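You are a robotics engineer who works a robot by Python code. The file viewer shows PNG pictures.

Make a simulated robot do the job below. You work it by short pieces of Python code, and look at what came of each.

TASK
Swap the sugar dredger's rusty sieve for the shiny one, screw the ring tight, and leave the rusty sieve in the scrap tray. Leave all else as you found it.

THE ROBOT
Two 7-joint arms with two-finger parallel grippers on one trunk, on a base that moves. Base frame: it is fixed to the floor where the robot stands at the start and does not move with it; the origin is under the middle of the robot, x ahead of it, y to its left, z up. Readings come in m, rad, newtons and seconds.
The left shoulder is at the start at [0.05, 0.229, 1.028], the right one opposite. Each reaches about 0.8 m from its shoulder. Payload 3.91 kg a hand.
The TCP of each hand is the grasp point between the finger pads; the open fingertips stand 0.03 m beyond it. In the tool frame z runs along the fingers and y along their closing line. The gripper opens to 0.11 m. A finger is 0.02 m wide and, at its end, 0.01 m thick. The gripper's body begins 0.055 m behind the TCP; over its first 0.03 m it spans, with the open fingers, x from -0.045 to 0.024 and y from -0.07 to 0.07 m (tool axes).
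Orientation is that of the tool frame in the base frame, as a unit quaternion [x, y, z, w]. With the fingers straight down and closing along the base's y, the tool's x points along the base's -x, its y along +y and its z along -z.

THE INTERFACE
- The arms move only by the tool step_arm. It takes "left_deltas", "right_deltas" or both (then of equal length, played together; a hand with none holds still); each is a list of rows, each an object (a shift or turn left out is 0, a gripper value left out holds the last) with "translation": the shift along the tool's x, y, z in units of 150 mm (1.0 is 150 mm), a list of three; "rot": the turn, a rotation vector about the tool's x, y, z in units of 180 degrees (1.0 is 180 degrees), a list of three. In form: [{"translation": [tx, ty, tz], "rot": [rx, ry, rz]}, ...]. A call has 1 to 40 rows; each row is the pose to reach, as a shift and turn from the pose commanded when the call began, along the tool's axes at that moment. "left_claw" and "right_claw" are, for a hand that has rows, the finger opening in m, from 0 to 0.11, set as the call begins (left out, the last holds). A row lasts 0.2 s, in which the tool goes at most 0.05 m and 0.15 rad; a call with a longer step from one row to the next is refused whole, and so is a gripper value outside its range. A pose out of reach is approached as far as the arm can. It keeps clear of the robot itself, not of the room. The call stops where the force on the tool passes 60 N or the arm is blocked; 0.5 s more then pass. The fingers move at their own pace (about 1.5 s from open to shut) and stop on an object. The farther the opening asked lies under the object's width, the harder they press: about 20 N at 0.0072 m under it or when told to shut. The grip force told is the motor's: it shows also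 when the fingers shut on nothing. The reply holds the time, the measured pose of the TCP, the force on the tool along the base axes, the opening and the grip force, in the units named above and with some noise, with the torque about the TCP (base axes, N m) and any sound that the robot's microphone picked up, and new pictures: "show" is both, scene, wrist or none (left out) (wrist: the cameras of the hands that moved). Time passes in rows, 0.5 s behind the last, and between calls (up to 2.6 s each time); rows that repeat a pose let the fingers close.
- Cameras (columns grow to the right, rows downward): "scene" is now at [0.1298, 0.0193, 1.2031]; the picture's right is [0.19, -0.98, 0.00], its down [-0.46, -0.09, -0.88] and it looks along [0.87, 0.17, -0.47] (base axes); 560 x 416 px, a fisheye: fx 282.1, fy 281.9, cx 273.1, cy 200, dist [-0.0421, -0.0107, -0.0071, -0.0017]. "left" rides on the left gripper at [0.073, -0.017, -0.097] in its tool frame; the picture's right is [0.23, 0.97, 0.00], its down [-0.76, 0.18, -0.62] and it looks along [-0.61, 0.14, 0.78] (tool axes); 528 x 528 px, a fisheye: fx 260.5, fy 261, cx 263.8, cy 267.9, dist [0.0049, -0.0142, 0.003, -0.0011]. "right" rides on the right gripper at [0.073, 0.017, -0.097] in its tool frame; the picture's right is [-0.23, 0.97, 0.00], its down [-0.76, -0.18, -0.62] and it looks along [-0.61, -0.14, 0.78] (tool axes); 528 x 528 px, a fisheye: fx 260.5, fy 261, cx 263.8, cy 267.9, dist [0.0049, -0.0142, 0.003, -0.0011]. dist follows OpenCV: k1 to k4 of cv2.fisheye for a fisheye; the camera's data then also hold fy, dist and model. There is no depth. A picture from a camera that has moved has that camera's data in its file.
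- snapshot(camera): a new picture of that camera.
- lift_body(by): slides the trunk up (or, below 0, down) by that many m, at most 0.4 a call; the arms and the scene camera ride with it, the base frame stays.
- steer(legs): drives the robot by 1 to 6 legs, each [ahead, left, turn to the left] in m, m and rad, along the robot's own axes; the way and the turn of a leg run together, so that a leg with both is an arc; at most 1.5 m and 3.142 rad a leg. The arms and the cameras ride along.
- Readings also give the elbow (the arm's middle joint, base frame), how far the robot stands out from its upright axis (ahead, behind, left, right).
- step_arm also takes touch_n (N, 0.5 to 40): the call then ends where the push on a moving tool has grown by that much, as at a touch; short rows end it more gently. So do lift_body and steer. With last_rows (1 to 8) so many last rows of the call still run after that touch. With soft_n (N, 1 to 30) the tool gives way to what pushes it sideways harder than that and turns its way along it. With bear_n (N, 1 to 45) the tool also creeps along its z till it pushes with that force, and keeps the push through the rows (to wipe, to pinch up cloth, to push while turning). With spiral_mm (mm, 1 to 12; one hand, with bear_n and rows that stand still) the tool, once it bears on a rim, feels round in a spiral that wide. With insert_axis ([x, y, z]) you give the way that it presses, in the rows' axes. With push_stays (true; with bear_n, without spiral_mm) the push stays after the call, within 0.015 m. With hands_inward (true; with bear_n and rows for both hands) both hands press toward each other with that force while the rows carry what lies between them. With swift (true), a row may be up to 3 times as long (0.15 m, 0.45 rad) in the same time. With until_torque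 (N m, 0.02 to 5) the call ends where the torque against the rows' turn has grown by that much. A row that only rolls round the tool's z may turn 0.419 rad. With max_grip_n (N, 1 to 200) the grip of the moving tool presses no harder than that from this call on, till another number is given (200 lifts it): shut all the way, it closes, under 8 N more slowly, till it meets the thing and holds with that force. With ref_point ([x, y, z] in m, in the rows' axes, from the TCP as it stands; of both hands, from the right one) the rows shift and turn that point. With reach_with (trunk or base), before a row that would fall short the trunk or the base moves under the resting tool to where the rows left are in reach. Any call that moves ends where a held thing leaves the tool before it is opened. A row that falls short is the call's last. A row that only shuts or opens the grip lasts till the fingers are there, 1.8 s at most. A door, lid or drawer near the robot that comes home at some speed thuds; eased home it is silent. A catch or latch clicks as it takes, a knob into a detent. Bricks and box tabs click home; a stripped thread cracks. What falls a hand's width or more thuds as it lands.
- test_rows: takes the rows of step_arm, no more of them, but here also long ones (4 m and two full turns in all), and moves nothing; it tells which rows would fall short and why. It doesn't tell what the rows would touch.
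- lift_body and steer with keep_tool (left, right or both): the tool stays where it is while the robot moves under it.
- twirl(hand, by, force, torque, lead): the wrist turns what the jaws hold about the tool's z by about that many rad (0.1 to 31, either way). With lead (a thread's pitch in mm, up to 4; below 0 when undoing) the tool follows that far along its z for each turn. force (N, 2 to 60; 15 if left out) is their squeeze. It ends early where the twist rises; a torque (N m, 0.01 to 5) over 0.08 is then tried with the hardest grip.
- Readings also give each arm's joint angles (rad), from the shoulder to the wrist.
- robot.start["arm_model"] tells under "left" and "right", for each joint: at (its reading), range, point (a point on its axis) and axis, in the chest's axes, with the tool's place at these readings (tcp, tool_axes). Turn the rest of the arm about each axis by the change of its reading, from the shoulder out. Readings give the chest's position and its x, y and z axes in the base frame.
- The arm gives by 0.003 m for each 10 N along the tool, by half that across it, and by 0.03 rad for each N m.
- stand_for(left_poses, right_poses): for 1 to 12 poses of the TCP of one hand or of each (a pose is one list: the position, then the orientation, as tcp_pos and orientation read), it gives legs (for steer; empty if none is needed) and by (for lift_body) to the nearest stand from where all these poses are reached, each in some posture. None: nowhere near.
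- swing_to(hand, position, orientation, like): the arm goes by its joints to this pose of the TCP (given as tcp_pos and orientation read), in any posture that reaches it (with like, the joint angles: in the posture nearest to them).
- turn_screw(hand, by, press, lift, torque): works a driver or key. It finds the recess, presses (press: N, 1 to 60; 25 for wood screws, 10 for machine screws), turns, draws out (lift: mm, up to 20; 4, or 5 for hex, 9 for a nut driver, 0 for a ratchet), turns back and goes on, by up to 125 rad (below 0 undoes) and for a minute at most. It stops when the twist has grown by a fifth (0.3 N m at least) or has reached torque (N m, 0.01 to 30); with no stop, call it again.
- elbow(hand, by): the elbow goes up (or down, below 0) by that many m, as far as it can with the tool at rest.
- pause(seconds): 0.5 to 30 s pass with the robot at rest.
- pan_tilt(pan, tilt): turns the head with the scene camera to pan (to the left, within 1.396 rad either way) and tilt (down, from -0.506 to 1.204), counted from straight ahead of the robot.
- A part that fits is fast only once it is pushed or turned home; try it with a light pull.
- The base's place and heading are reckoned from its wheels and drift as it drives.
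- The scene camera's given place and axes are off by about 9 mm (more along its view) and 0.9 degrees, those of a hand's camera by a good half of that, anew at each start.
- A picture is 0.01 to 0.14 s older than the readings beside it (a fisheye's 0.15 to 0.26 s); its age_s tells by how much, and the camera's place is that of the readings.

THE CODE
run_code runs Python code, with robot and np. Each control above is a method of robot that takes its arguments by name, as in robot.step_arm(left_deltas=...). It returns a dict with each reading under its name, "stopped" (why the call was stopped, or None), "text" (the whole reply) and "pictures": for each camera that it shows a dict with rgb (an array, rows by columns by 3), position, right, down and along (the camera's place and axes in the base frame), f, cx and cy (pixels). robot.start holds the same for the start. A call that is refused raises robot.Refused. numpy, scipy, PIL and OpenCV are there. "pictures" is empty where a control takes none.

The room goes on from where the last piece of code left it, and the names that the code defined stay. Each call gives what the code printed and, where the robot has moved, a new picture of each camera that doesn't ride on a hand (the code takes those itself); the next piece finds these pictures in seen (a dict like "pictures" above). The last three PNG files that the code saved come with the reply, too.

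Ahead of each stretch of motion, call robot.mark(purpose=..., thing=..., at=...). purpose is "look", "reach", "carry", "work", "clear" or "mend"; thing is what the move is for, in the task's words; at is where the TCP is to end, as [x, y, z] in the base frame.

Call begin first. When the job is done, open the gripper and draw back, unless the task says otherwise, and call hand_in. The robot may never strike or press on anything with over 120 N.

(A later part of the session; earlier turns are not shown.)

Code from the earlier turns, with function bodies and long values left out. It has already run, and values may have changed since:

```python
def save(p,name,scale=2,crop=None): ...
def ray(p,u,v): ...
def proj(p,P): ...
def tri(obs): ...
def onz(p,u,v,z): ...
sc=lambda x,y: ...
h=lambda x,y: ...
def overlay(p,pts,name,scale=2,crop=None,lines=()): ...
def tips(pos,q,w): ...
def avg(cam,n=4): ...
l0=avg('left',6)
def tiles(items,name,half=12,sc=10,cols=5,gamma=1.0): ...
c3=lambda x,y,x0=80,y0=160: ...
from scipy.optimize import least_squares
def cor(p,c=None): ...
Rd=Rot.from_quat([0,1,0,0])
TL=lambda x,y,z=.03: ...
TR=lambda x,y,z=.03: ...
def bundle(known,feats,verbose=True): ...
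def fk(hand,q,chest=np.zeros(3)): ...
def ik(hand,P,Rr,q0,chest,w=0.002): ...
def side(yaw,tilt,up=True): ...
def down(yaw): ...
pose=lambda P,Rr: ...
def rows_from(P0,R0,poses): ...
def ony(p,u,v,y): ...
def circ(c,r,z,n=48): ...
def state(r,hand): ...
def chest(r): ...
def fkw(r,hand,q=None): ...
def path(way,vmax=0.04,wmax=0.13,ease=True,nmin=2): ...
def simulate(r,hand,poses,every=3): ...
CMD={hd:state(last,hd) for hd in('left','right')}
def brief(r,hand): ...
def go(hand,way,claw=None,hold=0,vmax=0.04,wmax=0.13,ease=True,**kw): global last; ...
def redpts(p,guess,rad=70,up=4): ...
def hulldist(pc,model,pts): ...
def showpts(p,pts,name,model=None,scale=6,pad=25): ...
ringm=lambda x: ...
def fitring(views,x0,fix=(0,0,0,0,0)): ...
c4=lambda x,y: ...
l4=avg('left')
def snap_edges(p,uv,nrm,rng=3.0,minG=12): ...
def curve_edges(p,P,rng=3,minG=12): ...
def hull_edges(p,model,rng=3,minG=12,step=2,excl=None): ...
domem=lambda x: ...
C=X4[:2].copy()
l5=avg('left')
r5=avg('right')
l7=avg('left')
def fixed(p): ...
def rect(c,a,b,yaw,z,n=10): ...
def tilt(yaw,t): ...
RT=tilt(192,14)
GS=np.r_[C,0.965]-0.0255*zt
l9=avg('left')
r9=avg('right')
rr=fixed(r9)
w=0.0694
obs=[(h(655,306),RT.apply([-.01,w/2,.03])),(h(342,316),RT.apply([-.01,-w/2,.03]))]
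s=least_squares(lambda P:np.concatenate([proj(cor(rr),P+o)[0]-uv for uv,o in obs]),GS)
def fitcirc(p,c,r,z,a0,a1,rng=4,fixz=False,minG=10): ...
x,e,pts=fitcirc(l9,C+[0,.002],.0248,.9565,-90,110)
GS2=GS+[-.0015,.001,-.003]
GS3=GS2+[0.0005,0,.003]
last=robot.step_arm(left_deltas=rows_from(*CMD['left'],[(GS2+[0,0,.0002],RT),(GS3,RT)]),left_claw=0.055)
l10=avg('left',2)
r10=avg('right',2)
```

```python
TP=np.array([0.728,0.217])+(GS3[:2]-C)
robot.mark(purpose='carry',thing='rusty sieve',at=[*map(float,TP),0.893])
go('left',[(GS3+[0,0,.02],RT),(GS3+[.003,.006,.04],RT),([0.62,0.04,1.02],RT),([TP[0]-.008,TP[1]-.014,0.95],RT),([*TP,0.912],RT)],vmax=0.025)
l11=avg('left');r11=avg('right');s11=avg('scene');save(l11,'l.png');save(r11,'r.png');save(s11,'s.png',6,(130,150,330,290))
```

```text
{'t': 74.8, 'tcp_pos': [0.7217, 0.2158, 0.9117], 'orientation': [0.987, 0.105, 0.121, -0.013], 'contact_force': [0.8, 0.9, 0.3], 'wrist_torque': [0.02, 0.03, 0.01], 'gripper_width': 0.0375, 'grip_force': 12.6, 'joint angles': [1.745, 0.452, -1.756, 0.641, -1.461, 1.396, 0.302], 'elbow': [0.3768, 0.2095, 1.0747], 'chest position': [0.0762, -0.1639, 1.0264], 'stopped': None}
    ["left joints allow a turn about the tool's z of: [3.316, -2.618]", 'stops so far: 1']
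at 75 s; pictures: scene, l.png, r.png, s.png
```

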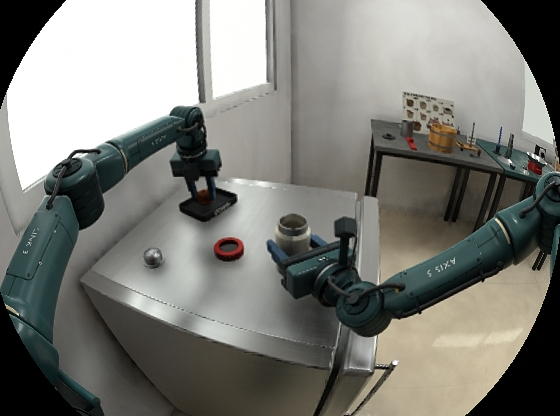

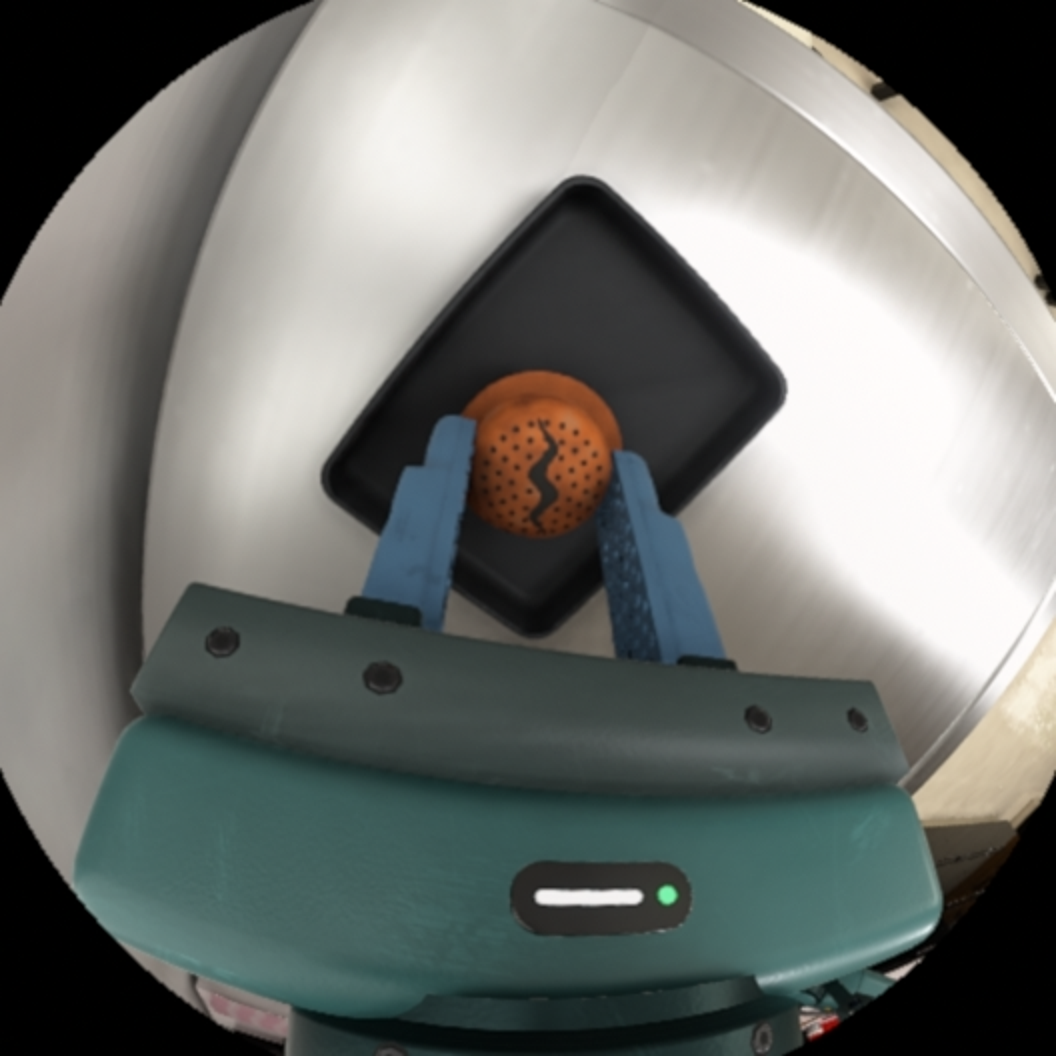

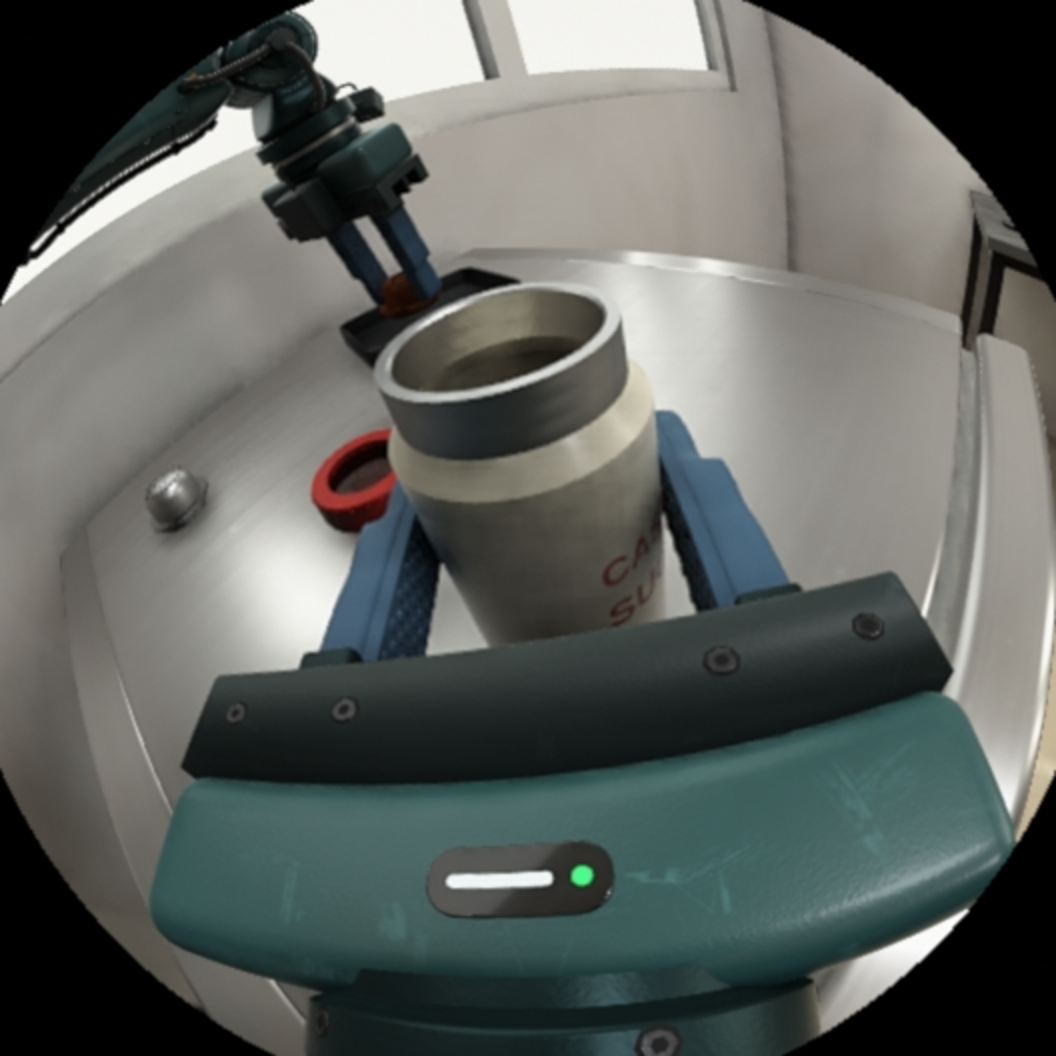

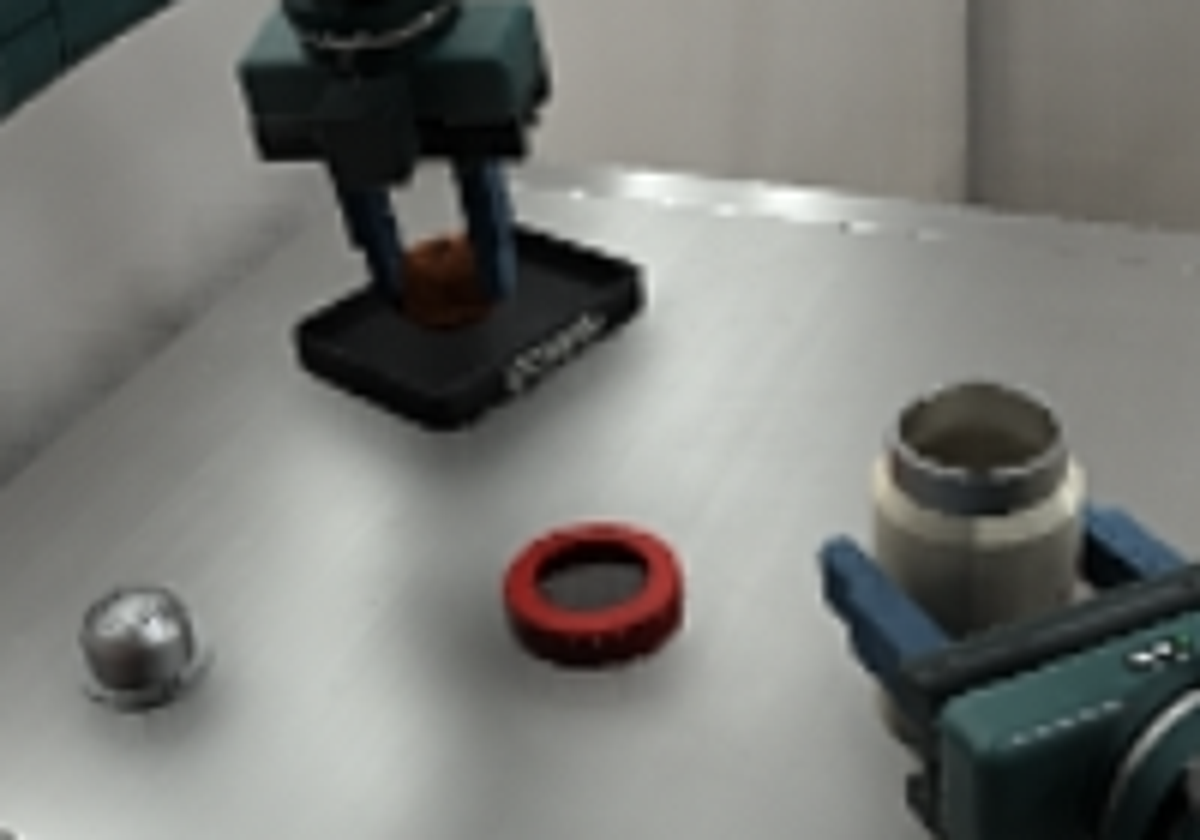

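```python
Q=np.array([onz(cor(l11),*h(*a),0.87) for a in((582,170),(795,390),(538,645),(315,482))]);print(Q,Q.mean(0))
go('left',[([*TP,0.884],RT)],vmax=0.003,ease=False,touch_n=2.0)
print(fkw(last,'left')[0])
if last['stopped'] and last['left_tcp_pos'][2]<0.90:
    ZTRAY=(fkw(last,'left')[0][2]+last['left_tcp_pos'][2])/2
    CMD['left']=(np.r_[TP,ZTRAY],RT)
    robot.mark(purpose='clear',thing='rusty sieve',at=[*map(float,TP),float(ZTRAY)])
    go('left',[],claw=0.052,hold=1)
l12=avg('left');r12=avg('right');save(l12,'l.png');save(r12,'r.png',8,(55,215,125,280));save(l7,'l2.png',8,(20,220,110,310))
print(tri([(cor(l7),*h(112,535)),(cor(l9),*h(60,370)),(cor(l5),*h(990,428)),(cor(l4),*h(831,278))]))
```

```text
[[0.8094 0.2429 0.87  ]
 [0.7828 0.1508 0.87  ]
 [0.6617 0.1876 0.87  ]
 [0.6899 0.2799 0.87  ]] [0.7359 0.2153 0.87  ]
{'t': 76.8, 'tcp_pos': [0.7207, 0.2177, 0.8935], 'orientation': [0.987, 0.105, 0.121, -0.012], 'contact_force': [-0.1, -0.2, 0.5], 'wrist_torque': [-0.01, 0.02, 0.0], 'gripper_width': 0.0375, 'grip_force': 12.9, 'joint angles': [1.721, 0.471, -1.759, 0.675, -1.47, 1.367, 0.321], 'elbow': [0.3768, 0.2168, 1.0655], 'chest position': [0.0761, -0.1639, 1.0264], 'stopped': "stopped in row 8 (left hand): the force on the tool changed by as much as was asked; the commanded pose now lies on the row's line, as far along as the tool got"}
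    ["left joints allow a turn about the tool's z of: [3.316, -2.618]", 'stops so far: 1', "stopped in row 8 (left hand): the force on the tool changed by as much as was asked; the commanded pose now lies on the row's line, as far along as the tool got"]
[0.7197 0.2169 0.8936]
{'t': 77.8, 'tcp_pos': [0.7207, 0.2177, 0.8933], 'orientation': [0.987, 0.105, 0.121, -0.013], 'contact_force': [-0.4, 0.7, -0.9], 'wrist_torque': [0.04, -0.01, 0.01], 'gripper_width': 0.0516, 'grip_force': 0.0, 'joint angles': [1.721, 0.469, -1.759, 0.675, -1.47, 1.367, 0.321], 'elbow': [0.3768, 0.2168, 1.0655], 'chest position': [0.0762, -0.1638, 1.0264], 'stopped': None}
    ['left_mean force: [0.14, -0.17, -0.04]', 'right_mean force: [-0.1, -0.09, -2.03]', "left joints allow a turn about the tool's z of: [3.316, -2.618]", 'stops so far: 1']
(array([0.5018, 0.2169, 0.8621]), [0.0021, 0.001, 0.0025, 0.0007])
at 78 s; pictures: scene, l.png, r.png, l2.png
```

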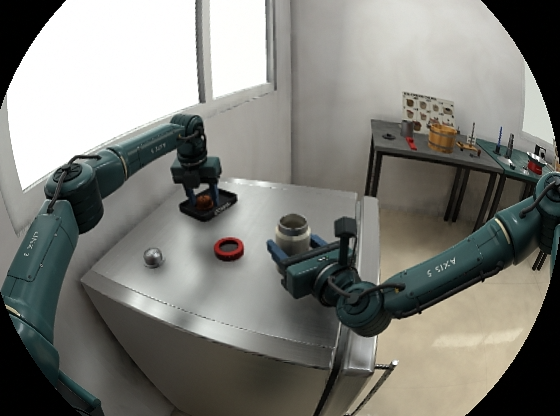

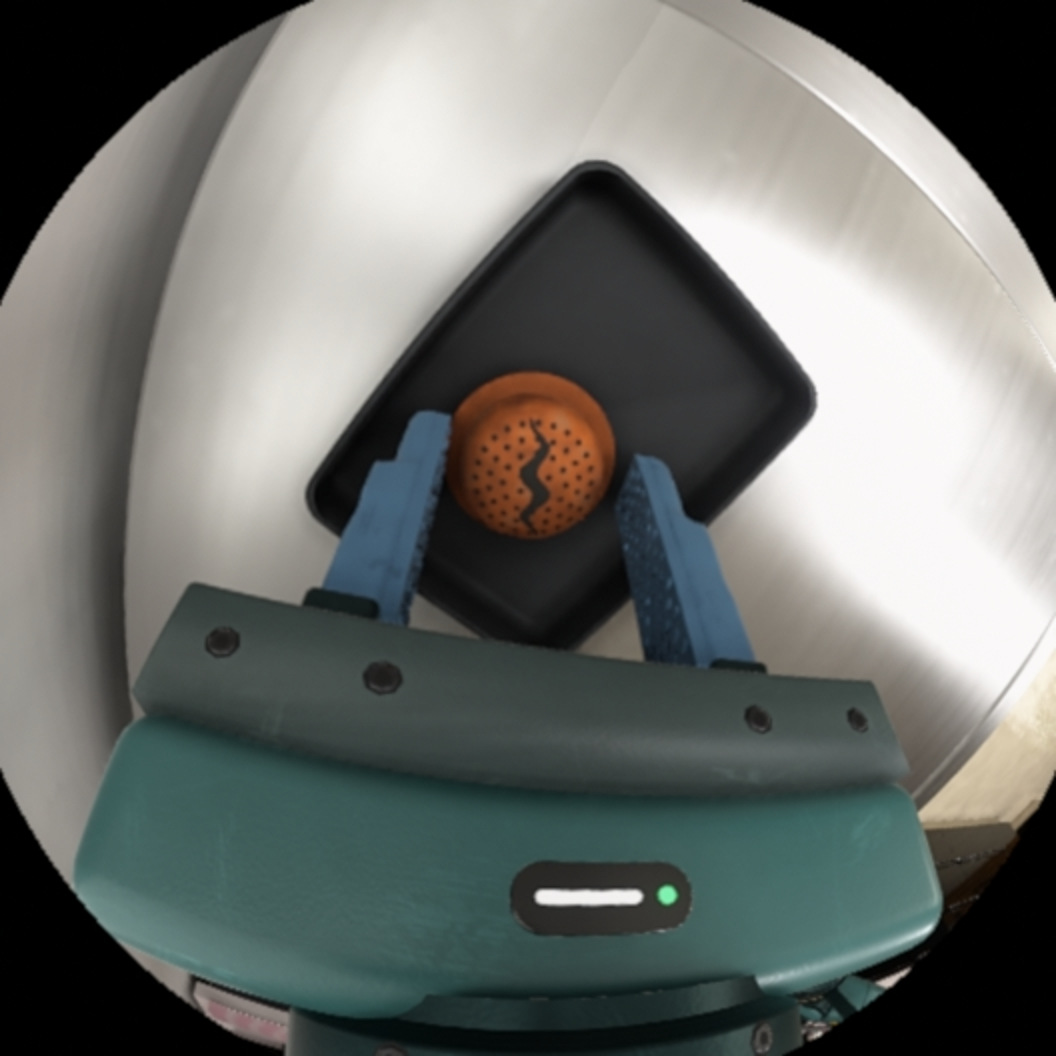

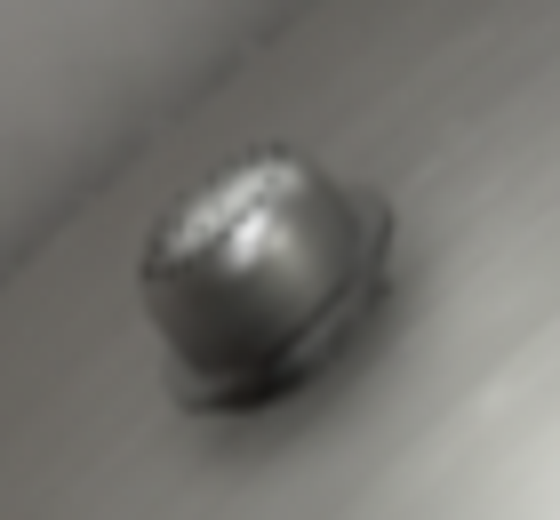

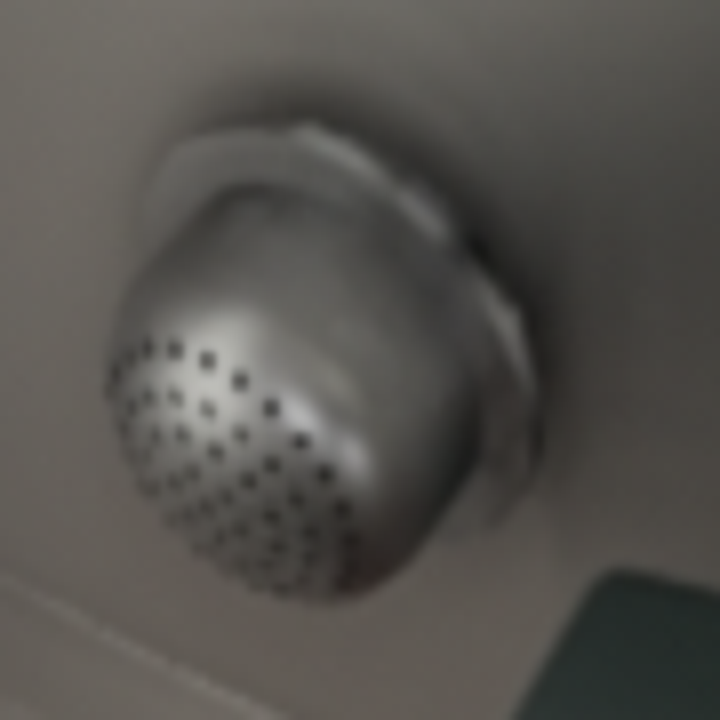

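```python
SV=np.array([0.502,0.217])
robot.mark(purpose='clear',thing='rusty sieve',at=[0.68,0.212,0.965])
go('left',[([TP[0]-.004,TP[1],0.935],RT),([0.68,0.212,0.965],tilt(192,8))],vmax=0.022)
robot.mark(purpose='reach',thing='shiny sieve',at=[*map(float,SV),0.89])
last=robot.steer(legs=[[-0.021,-0.068,0.12]],keep_tool='right');print(last['text'])
for hd in('left','right'): CMD[hd]=((state(last,hd)[0]+fkw(last,hd)[0])/2,state(last,hd)[1])
l13=avg('left');r13=avg('right');save(l13,'l.png');save(r13,'r.png')
simulate(last,'left',path([CMD['left'],(np.r_[SV,0.93],down(192)),(np.r_[SV,0.89],down(192))]),2)
```

```text
{'t': 79.2, 'tcp_pos': [0.6778, 0.2117, 0.9653], 'orientation': [0.992, 0.105, 0.072, -0.007], 'contact_force': [-0.2, 0.0, 0.1], 'wrist_torque': [0.01, -0.04, 0.01], 'gripper_width': 0.0516, 'grip_force': 0.1, 'joint angles': [1.861, 0.534, -1.74, 0.798, -1.431, 1.595, 0.37], 'elbow': [0.355, 0.2368, 1.1028], 'chest position': [0.0761, -0.1638, 1.0264], 'stopped': None}
    ["left joints allow a turn about the tool's z of: [3.316, -2.618]", 'stops so far: 1']
t: 81.2
left_tcp_pos: [0.619, 0.2108, 0.9654]
left_orientation: [0.984, 0.164, 0.071, -0.012]
left_contact_force: [1.0, -0.7, -0.5]
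left_wrist_torque: [-0.02, 0.02, -0.01]
left_gripper_width: 0.0516
left_grip_force: 0.0
left_joint angles: [1.861, 0.532, -1.74, 0.794, -1.431, 1.595, 0.368]
left_elbow: [0.2973, 0.191, 1.1006]
right_tcp_pos: [0.5687, -0.0527, 0.9077]
right_orientation: [0.703, 0.27, 0.614, -0.235]
right_contact_force: [0.2, -0.2, -1.1]
right_wrist_torque: [0.0, 0.03, -0.02]
right_gripper_width: 0.0598
right_grip_force: 19.8
right_joint angles: [1.843, 0.204, -2.168, 1.899, -0.07, -1.073, -0.976]
right_elbow: [0.4643, -0.4273, 1.0984]
trunk travel left (down, up): [-0.247, 0.256]
robot x, y, heading: [0.0654, -0.236, 0.215]
stands out: [0.716, 0.295, 0.43, 0.338]
chest position: [0.0653, -0.2329, 1.0263]
chest axes: [[0.9775, 0.2109, -0.0005], [-0.2109, 0.9775, -0.0003], [0.0004, 0.0004, 1.0]]
head pan, tilt: [0.188, 0.492]
stops so far: 1
0 [0.593 0.212 0.965] 0.0 [ 1.88  0.63 -1.74  0.97 -1.43  1.61  0.42] [0.27 0.22 1.1 ]
2 [0.523 0.216 0.951] 0.0 [ 1.92  0.86 -1.75  1.31 -1.41  1.66  0.49] [0.22 0.26 1.1 ]
4 [0.502 0.217 0.924] 0.0 [ 1.88  0.92 -1.77  1.39 -1.4   1.65  0.46] [0.21 0.27 1.08]
6 [0.502 0.217 0.89 ] 0.0 [ 1.83  0.93 -1.79  1.42 -1.42  1.58  0.47] [0.21 0.27 1.07]
at 81 s; pictures: scene, l.png, r.png
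```

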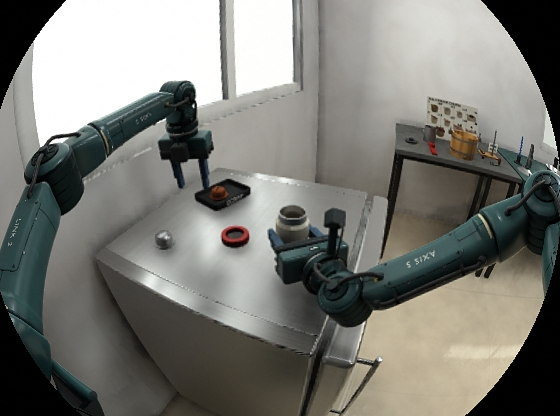

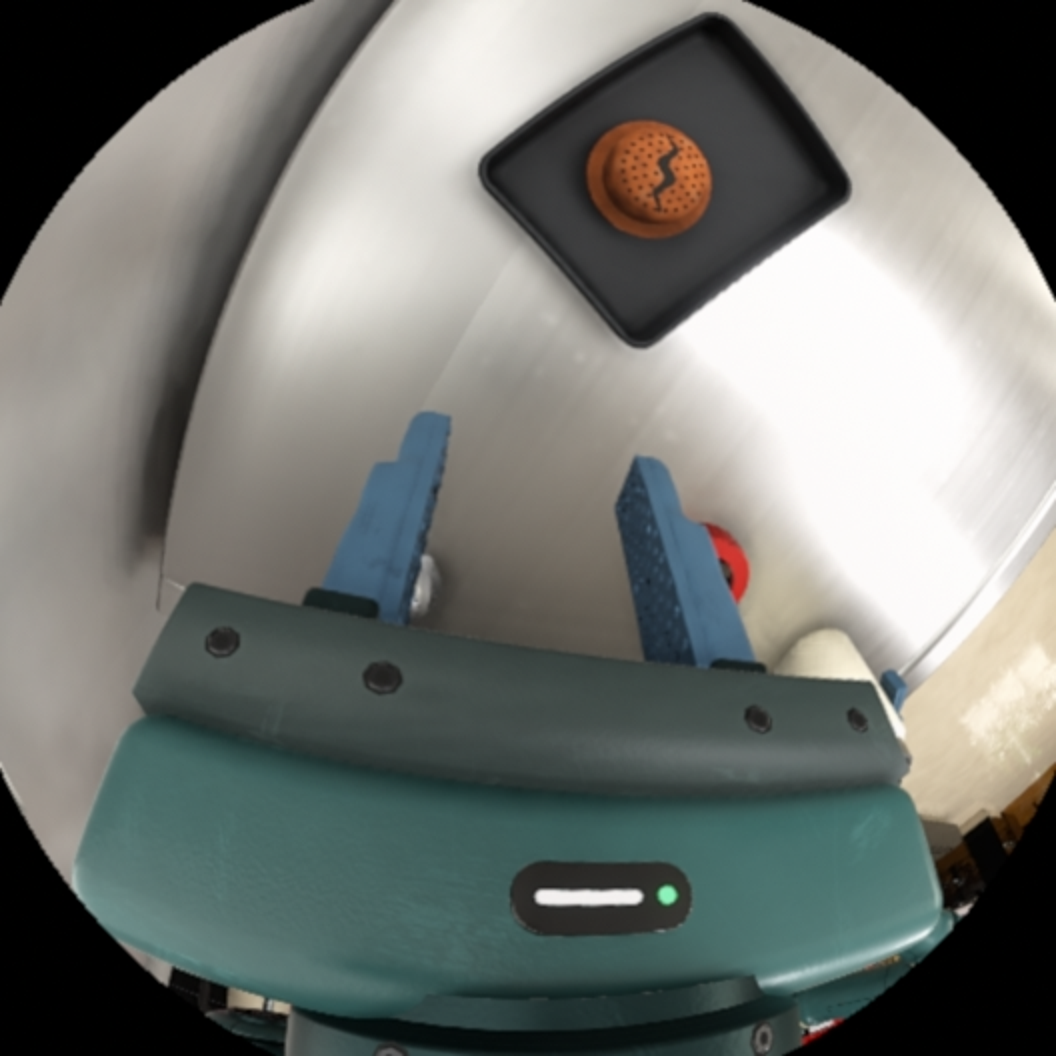

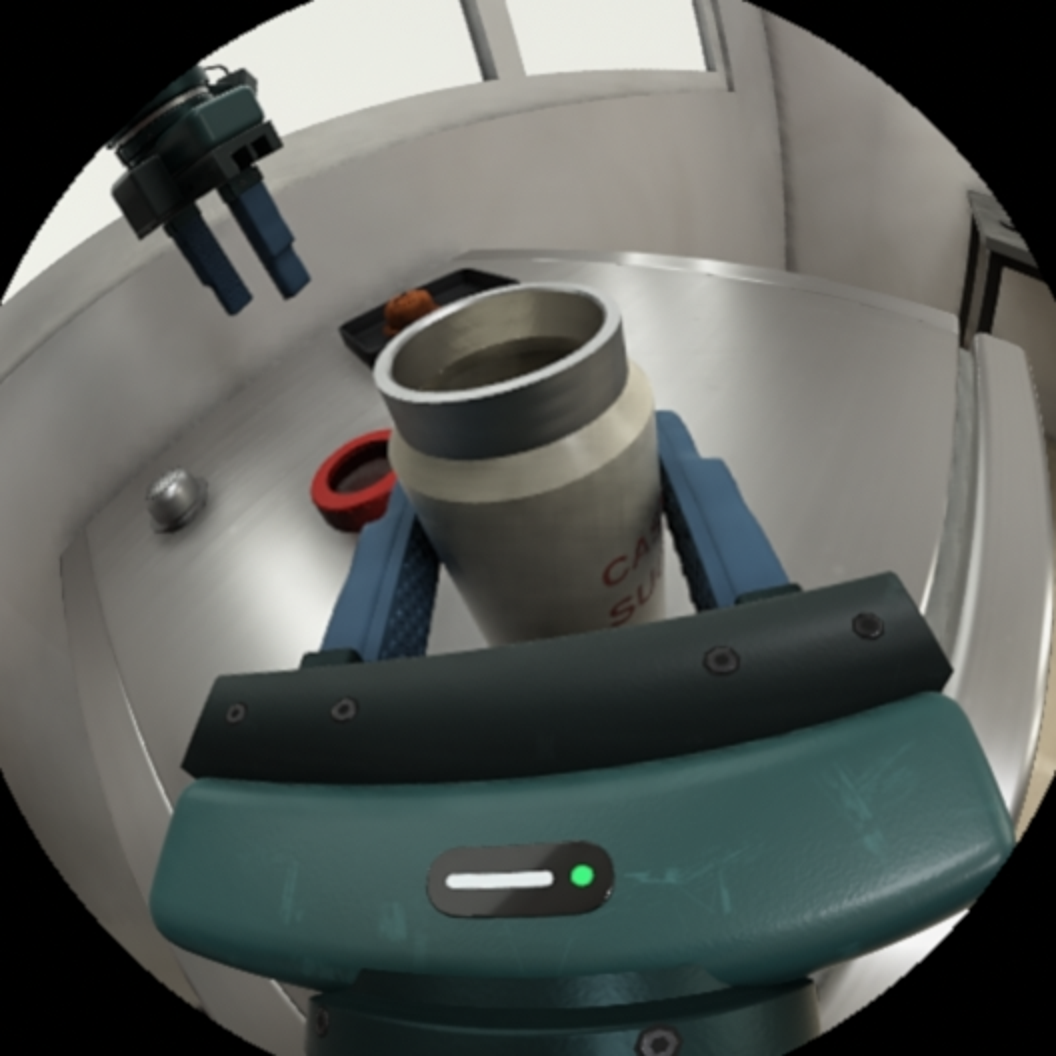

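```python
RL=down(192)
go('left',[([0.53,0.216,0.952],RL),(np.r_[SV,0.922],RL)],claw=0.06,vmax=0.028)
l14=avg('left',6)
m=[circ(SV,.0248,.858),circ(SV,.019,.858),circ(SV,.019,.87)]
overlay(cor(l14),[],'l.png',7,(195,130,335,270),m)
print(l14['position']-RL.apply([0.073,-0.017,-0.097]),fkw(last,'left')[0])
save(l11,'l2.png',7,(200,160,340,300))
```

```text
{'t': 82.8, 'tcp_pos': [0.501, 0.2164, 0.9207], 'orientation': [0.995, 0.104, 0.0, -0.001], 'contact_force': [0.2, 0.2, -0.2], 'wrist_torque': [0.0, 0.02, 0.03], 'gripper_width': 0.0596, 'grip_force': 0.0, 'joint angles': [1.862, 0.922, -1.745, 1.4, -1.41, 1.658, 0.464], 'elbow': [0.205, 0.2716, 1.0823], 'chest position': [0.065, -0.2332, 1.0263], 'stopped': None}
    ["left joints allow a turn about the tool's z of: [3.491, -2.443]", 'stops so far: 1']
[0.5016 0.2181 0.9221] [0.501  0.2154 0.9208]
at 83 s; pictures: scene, l.png, l2.png
```

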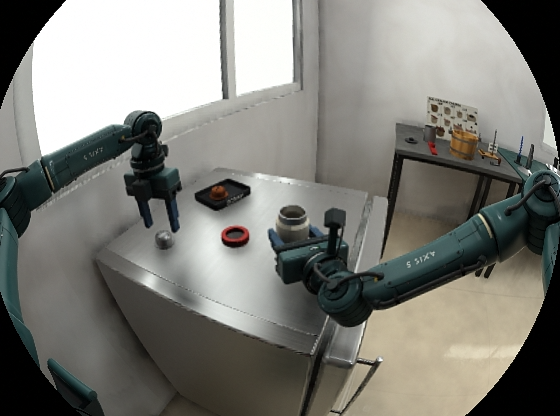

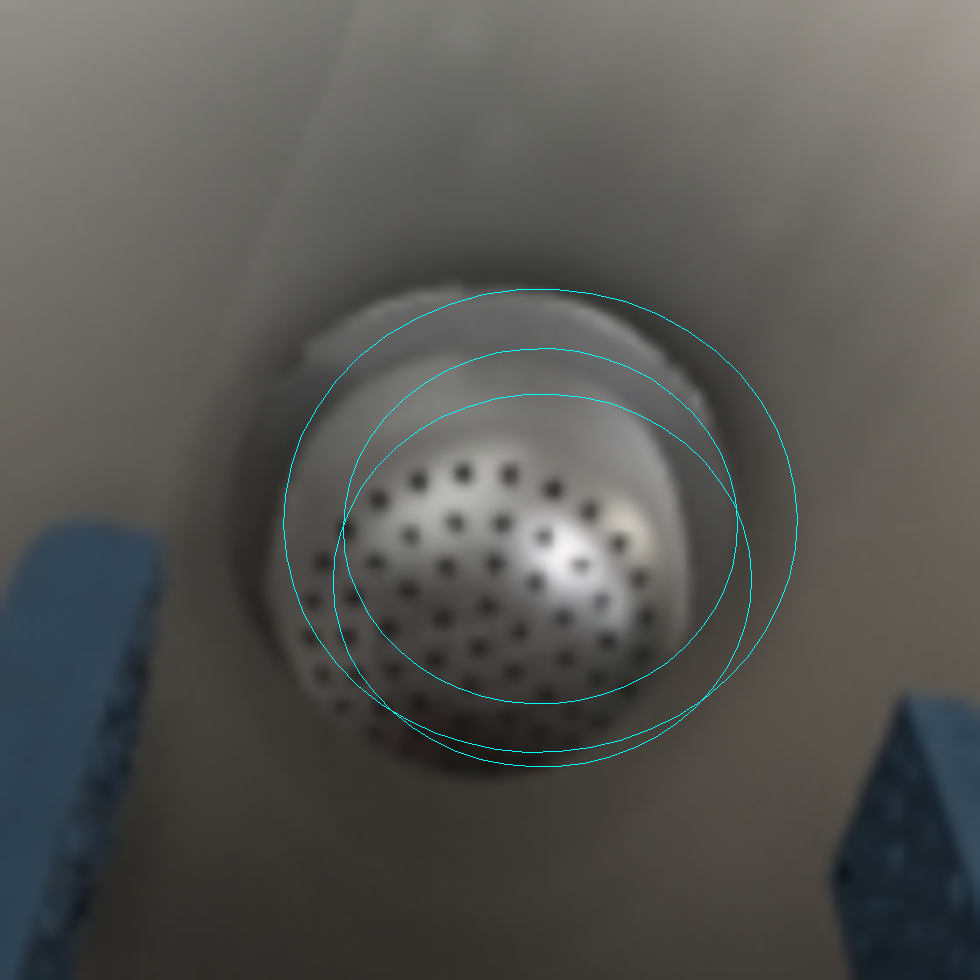

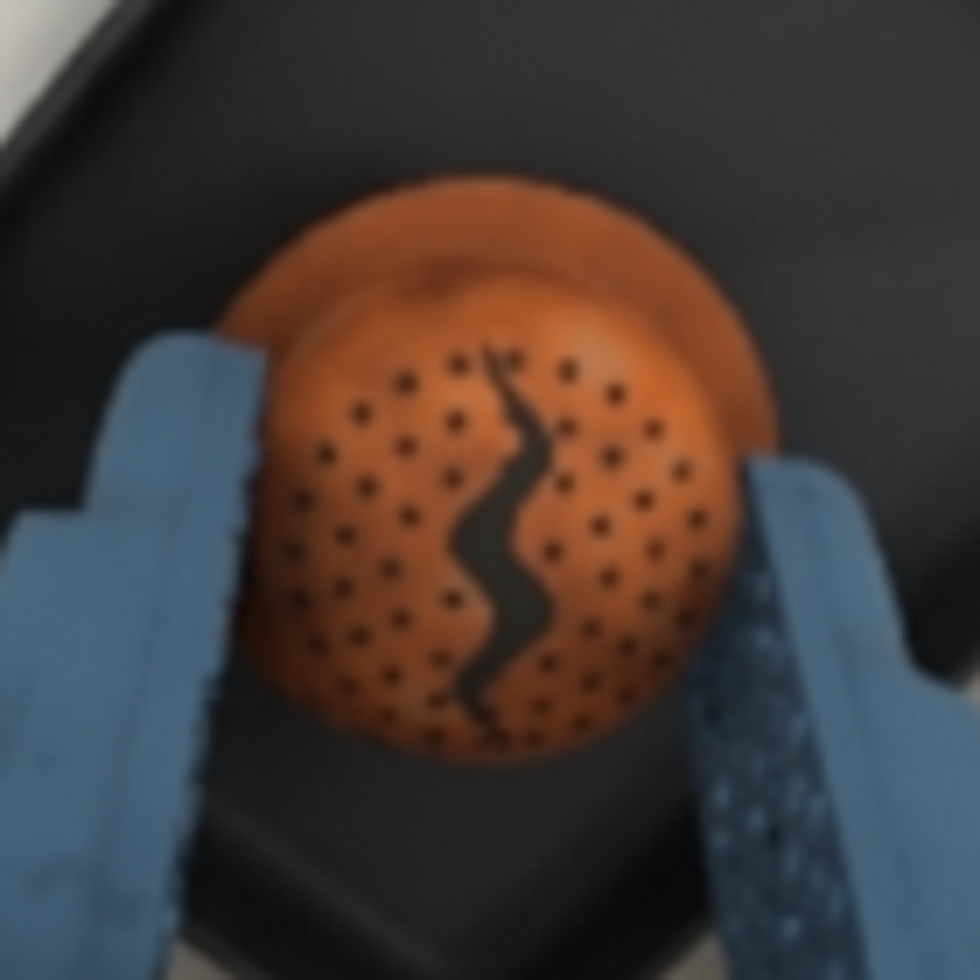

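```python
Mt=np.mean([R_.inv().as_matrix()@np.c_[p['right'],p['down'],p['along']] for p,R_ in((l0,Rd),(l5,down(5)),(l7,down(192)),(l14,down(192)))],0);U,_,Vt=np.linalg.svd(Mt);Mt=U@Vt
ct=np.array([0.073,-0.017,-0.097])
def at(p,P,R_):
    q=dict(p);q['position']=np.array(P)+R_.apply(ct);q['right'],q['down'],q['along']=(R_.as_matrix()@Mt).T;return q
O=np.zeros(3)
x,e,pts=fitcirc(at(l11,O,RT),[.007,.001],.0248,-.033,-45,80,fixz=True);print('rusty in hand',RL.inv().apply(x),e)
p7=at(l7,O,RL);x=np.array([0,0,-.0175,.0295,.0144])
for it in range(2): x,e=fitring([(p7,hull_edges(p7,np.vstack(ringm(x)),4))],x,(0,0,0,1,1))
print('ring in hand',RL.inv().apply(x[:3]),e);RINGREL=x
p14=at(l14,O,RL)
pts=np.array([(195+a/7-.5,130+b/7-.5) for a,b in((305,352),(350,315),(400,294),(460,285),(575,302),(625,326),(670,362),(702,405),(716,435))])
s=least_squares(lambda y:hulldist(cor(p14),circ(y,.0248,.858-.9215,120),pts),[0,0.005],x_scale=.001);print(s.x,RL.inv().apply(np.r_[s.x,0]),s.fun)
overlay(cor(p14),[],'l.png',7,(195,130,335,270),[circ(s.x,.0248,-.0635),circ(s.x,.019,-.0635),circ(s.x,.019,-.051)])
dS=s.x
```

```text
rusty in hand [ 0.0077 -0.0009  0.033 ] 0.09132206133841692
ring in hand [-0.0008 -0.0009  0.0176] 0.720043700038946
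[-0.0016  0.0041] [-0.0007 -0.0044  0.    ] [-0.7111  0.1248  0.2958  0.1275  0.0899  0.1468  0.1074 -0.1601 -0.3947]
at 83 s; pictures: l.png
```

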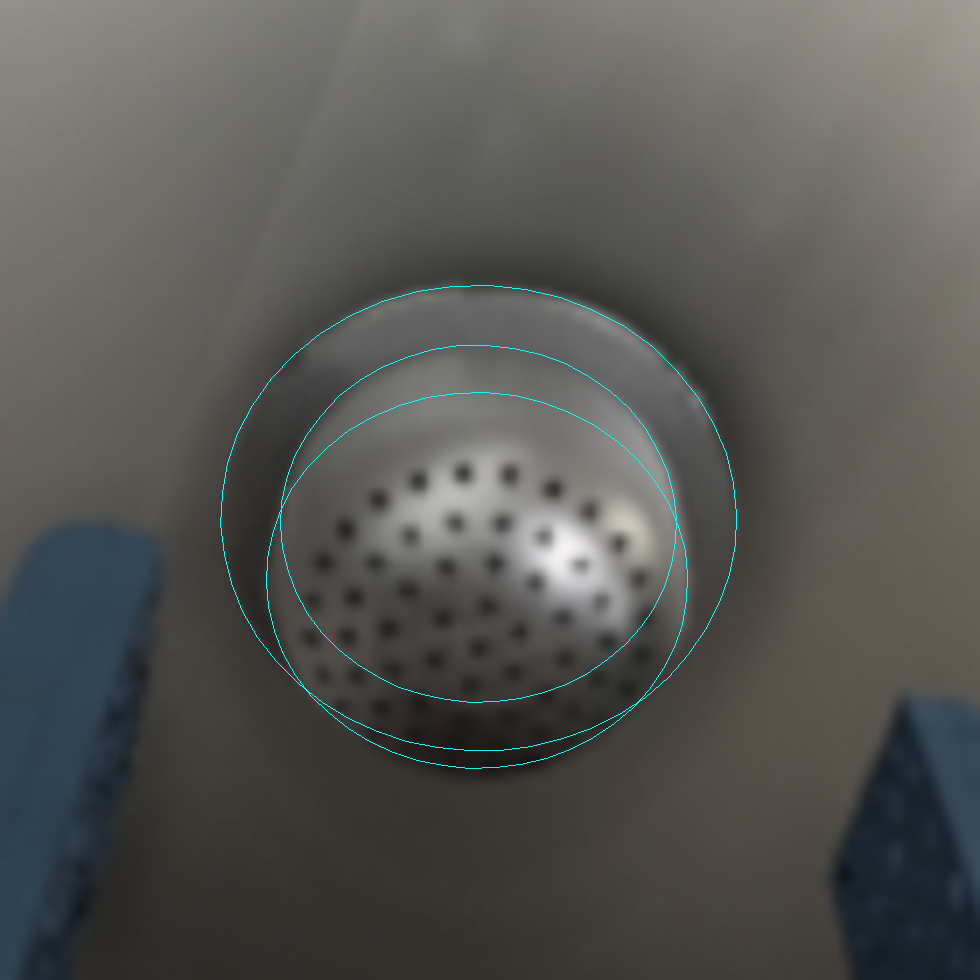

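```python
SV2=SV+[-.0012,.0033]
robot.mark(purpose='reach',thing='shiny sieve',at=[*map(float,SV2),0.891])
go('left',[(np.r_[SV2,0.905],RL),(np.r_[SV2,0.891],RL)],vmax=0.011)
go('left',[],claw=0.0,hold=1,max_grip_n=16)
l15=avg('left',4);p15=at(l15,O,RL)
overlay(cor(p15),[],'l.png',6,(180,150,360,320),[circ([0,.0009],.0248,-.0325),circ([0,.0009],.019,-.0325),circ([0,.0009],.019,-.02)])
r15=avg('right');save(r15,'r.png',8,(45,195,135,285))
```

```text
{'t': 83.8, 'tcp_pos': [0.5008, 0.2212, 0.8896], 'orientation': [0.995, 0.105, 0.0, -0.001], 'contact_force': [-0.6, 0.4, -0.2], 'wrist_torque': [-0.03, -0.01, 0.0], 'gripper_width': 0.0596, 'grip_force': 0.0, 'joint angles': [1.808, 0.941, -1.758, 1.415, -1.435, 1.599, 0.459], 'elbow': [0.203, 0.2752, 1.0701], 'chest position': [0.0651, -0.2331, 1.0263], 'stopped': None}
    ["left joints allow a turn about the tool's z of: [3.316, -2.443]", 'stops so far: 1']
{'t': 84.9, 'tcp_pos': [0.4997, 0.2213, 0.8902], 'orientation': [0.995, 0.105, 0.0, 0.0], 'contact_force': [0.5, 0.2, -0.7], 'wrist_torque': [0.01, 0.01, -0.01], 'gripper_width': 0.0374, 'grip_force': 15.1, 'joint angles': [1.808, 0.941, -1.758, 1.417, -1.435, 1.599, 0.463], 'elbow': [0.2034, 0.2753, 1.0757], 'chest position': [0.065, -0.2332, 1.0263], 'stopped': None}
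    ['left_mean force: [0.09, -0.19, -0.23]', 'right_mean force: [0.13, 0.12, -1.98]', "left joints allow a turn about the tool's z of: [3.316, -2.443]", 'stops so far: 1']
at 85 s; pictures: scene, l.png, r.png
```

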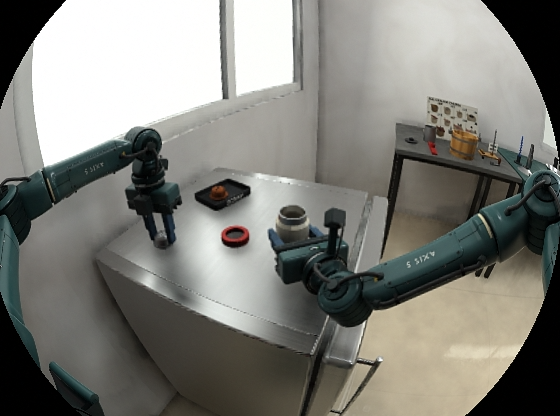

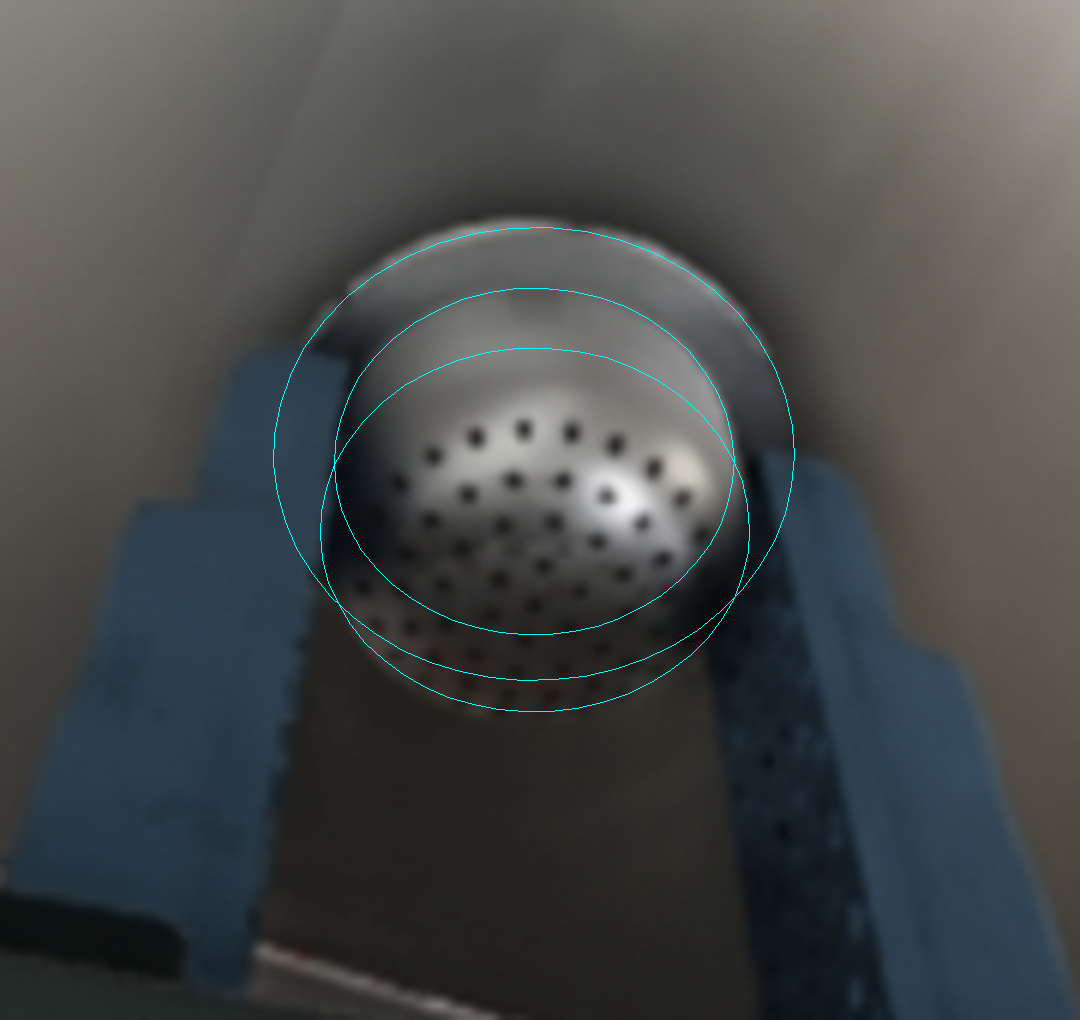

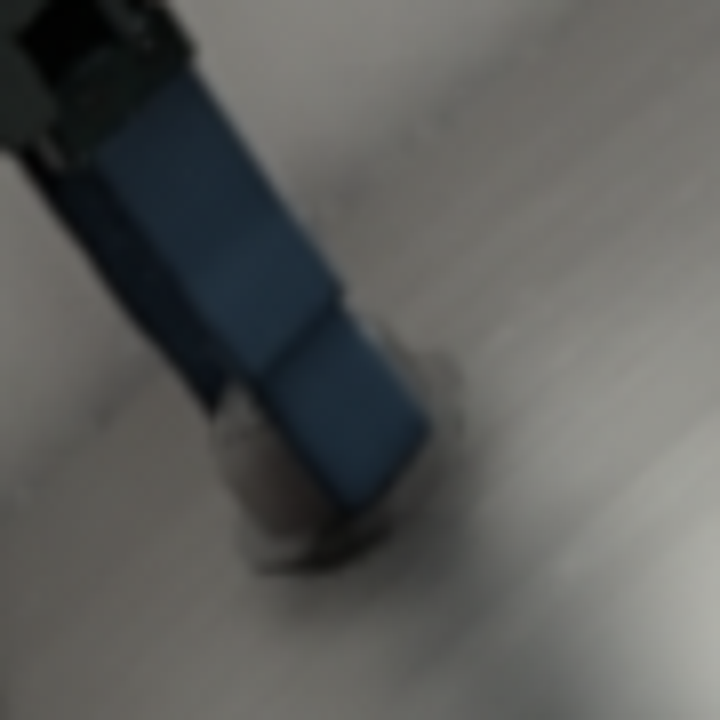

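```python
N=np.array([0.5755,-0.0485])
robot.mark(purpose='carry',thing='shiny sieve',at=[*map(float,N),0.9895])
go('left',[(np.r_[SV2,0.915],RL),([0.525,0.14,0.99],RL),([0.57,-0.025,1.022],RL),(np.r_[N,1.004],RL)],vmax=0.028)
l16=avg('left');r16=avg('right')
rr=fixed(r13)
xo,e,pts=fitcirc(rr,C,.0225,.9545,0,360,rng=3);print('inner',xo,e)
xo2,e,pts2=fitcirc(rr,C,.0252,.9545,0,360,rng=2.5);print('outer',xo2,e)
overlay(cor(rr),[],'r0.png',6,(170,90,340,250),[circ(xo,.0225,xo[2]),circ(xo2,.0252,xo2[2])])
overlay(cor(fixed(r16)),[],'r.png',6,(160,60,340,250),[circ(xo2,.0252,xo2[2]),circ(xo2,.0248,xo2[2]+.0165)])
overlay(cor(at(l16,O,RL)),[],'l.png',6,(180,130,360,310),[circ([0,.0009],.0248,-.0325),circ([0,.0009],.0252,-.0485),circ([0,.0009],.03,-.066)])
```

```text
{'t': 88.2, 'tcp_pos': [0.5759, -0.047, 1.0044], 'orientation': [0.995, 0.105, 0.0, -0.001], 'contact_force': [0.0, -0.3, 0.4], 'wrist_torque': [-0.03, 0.02, 0.0], 'gripper_width': 0.0374, 'grip_force': 14.6, 'joint angles': [1.95, 0.253, -1.662, 1.119, -1.243, 1.737, 0.873], 'elbow': [0.3306, 0.1185, 1.1388], 'chest position': [0.0662, -0.2321, 1.0268], 'stopped': None}
    ["left joints allow a turn about the tool's z of: [3.84, -2.443]", 'stops so far: 1']
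inner [ 0.5769 -0.0474  0.9534] 0.187659088671694
outer [ 0.5756 -0.0488  0.9544] 0.14977468763769508
at 88 s; pictures: scene, r0.png, r.png, l.png
```

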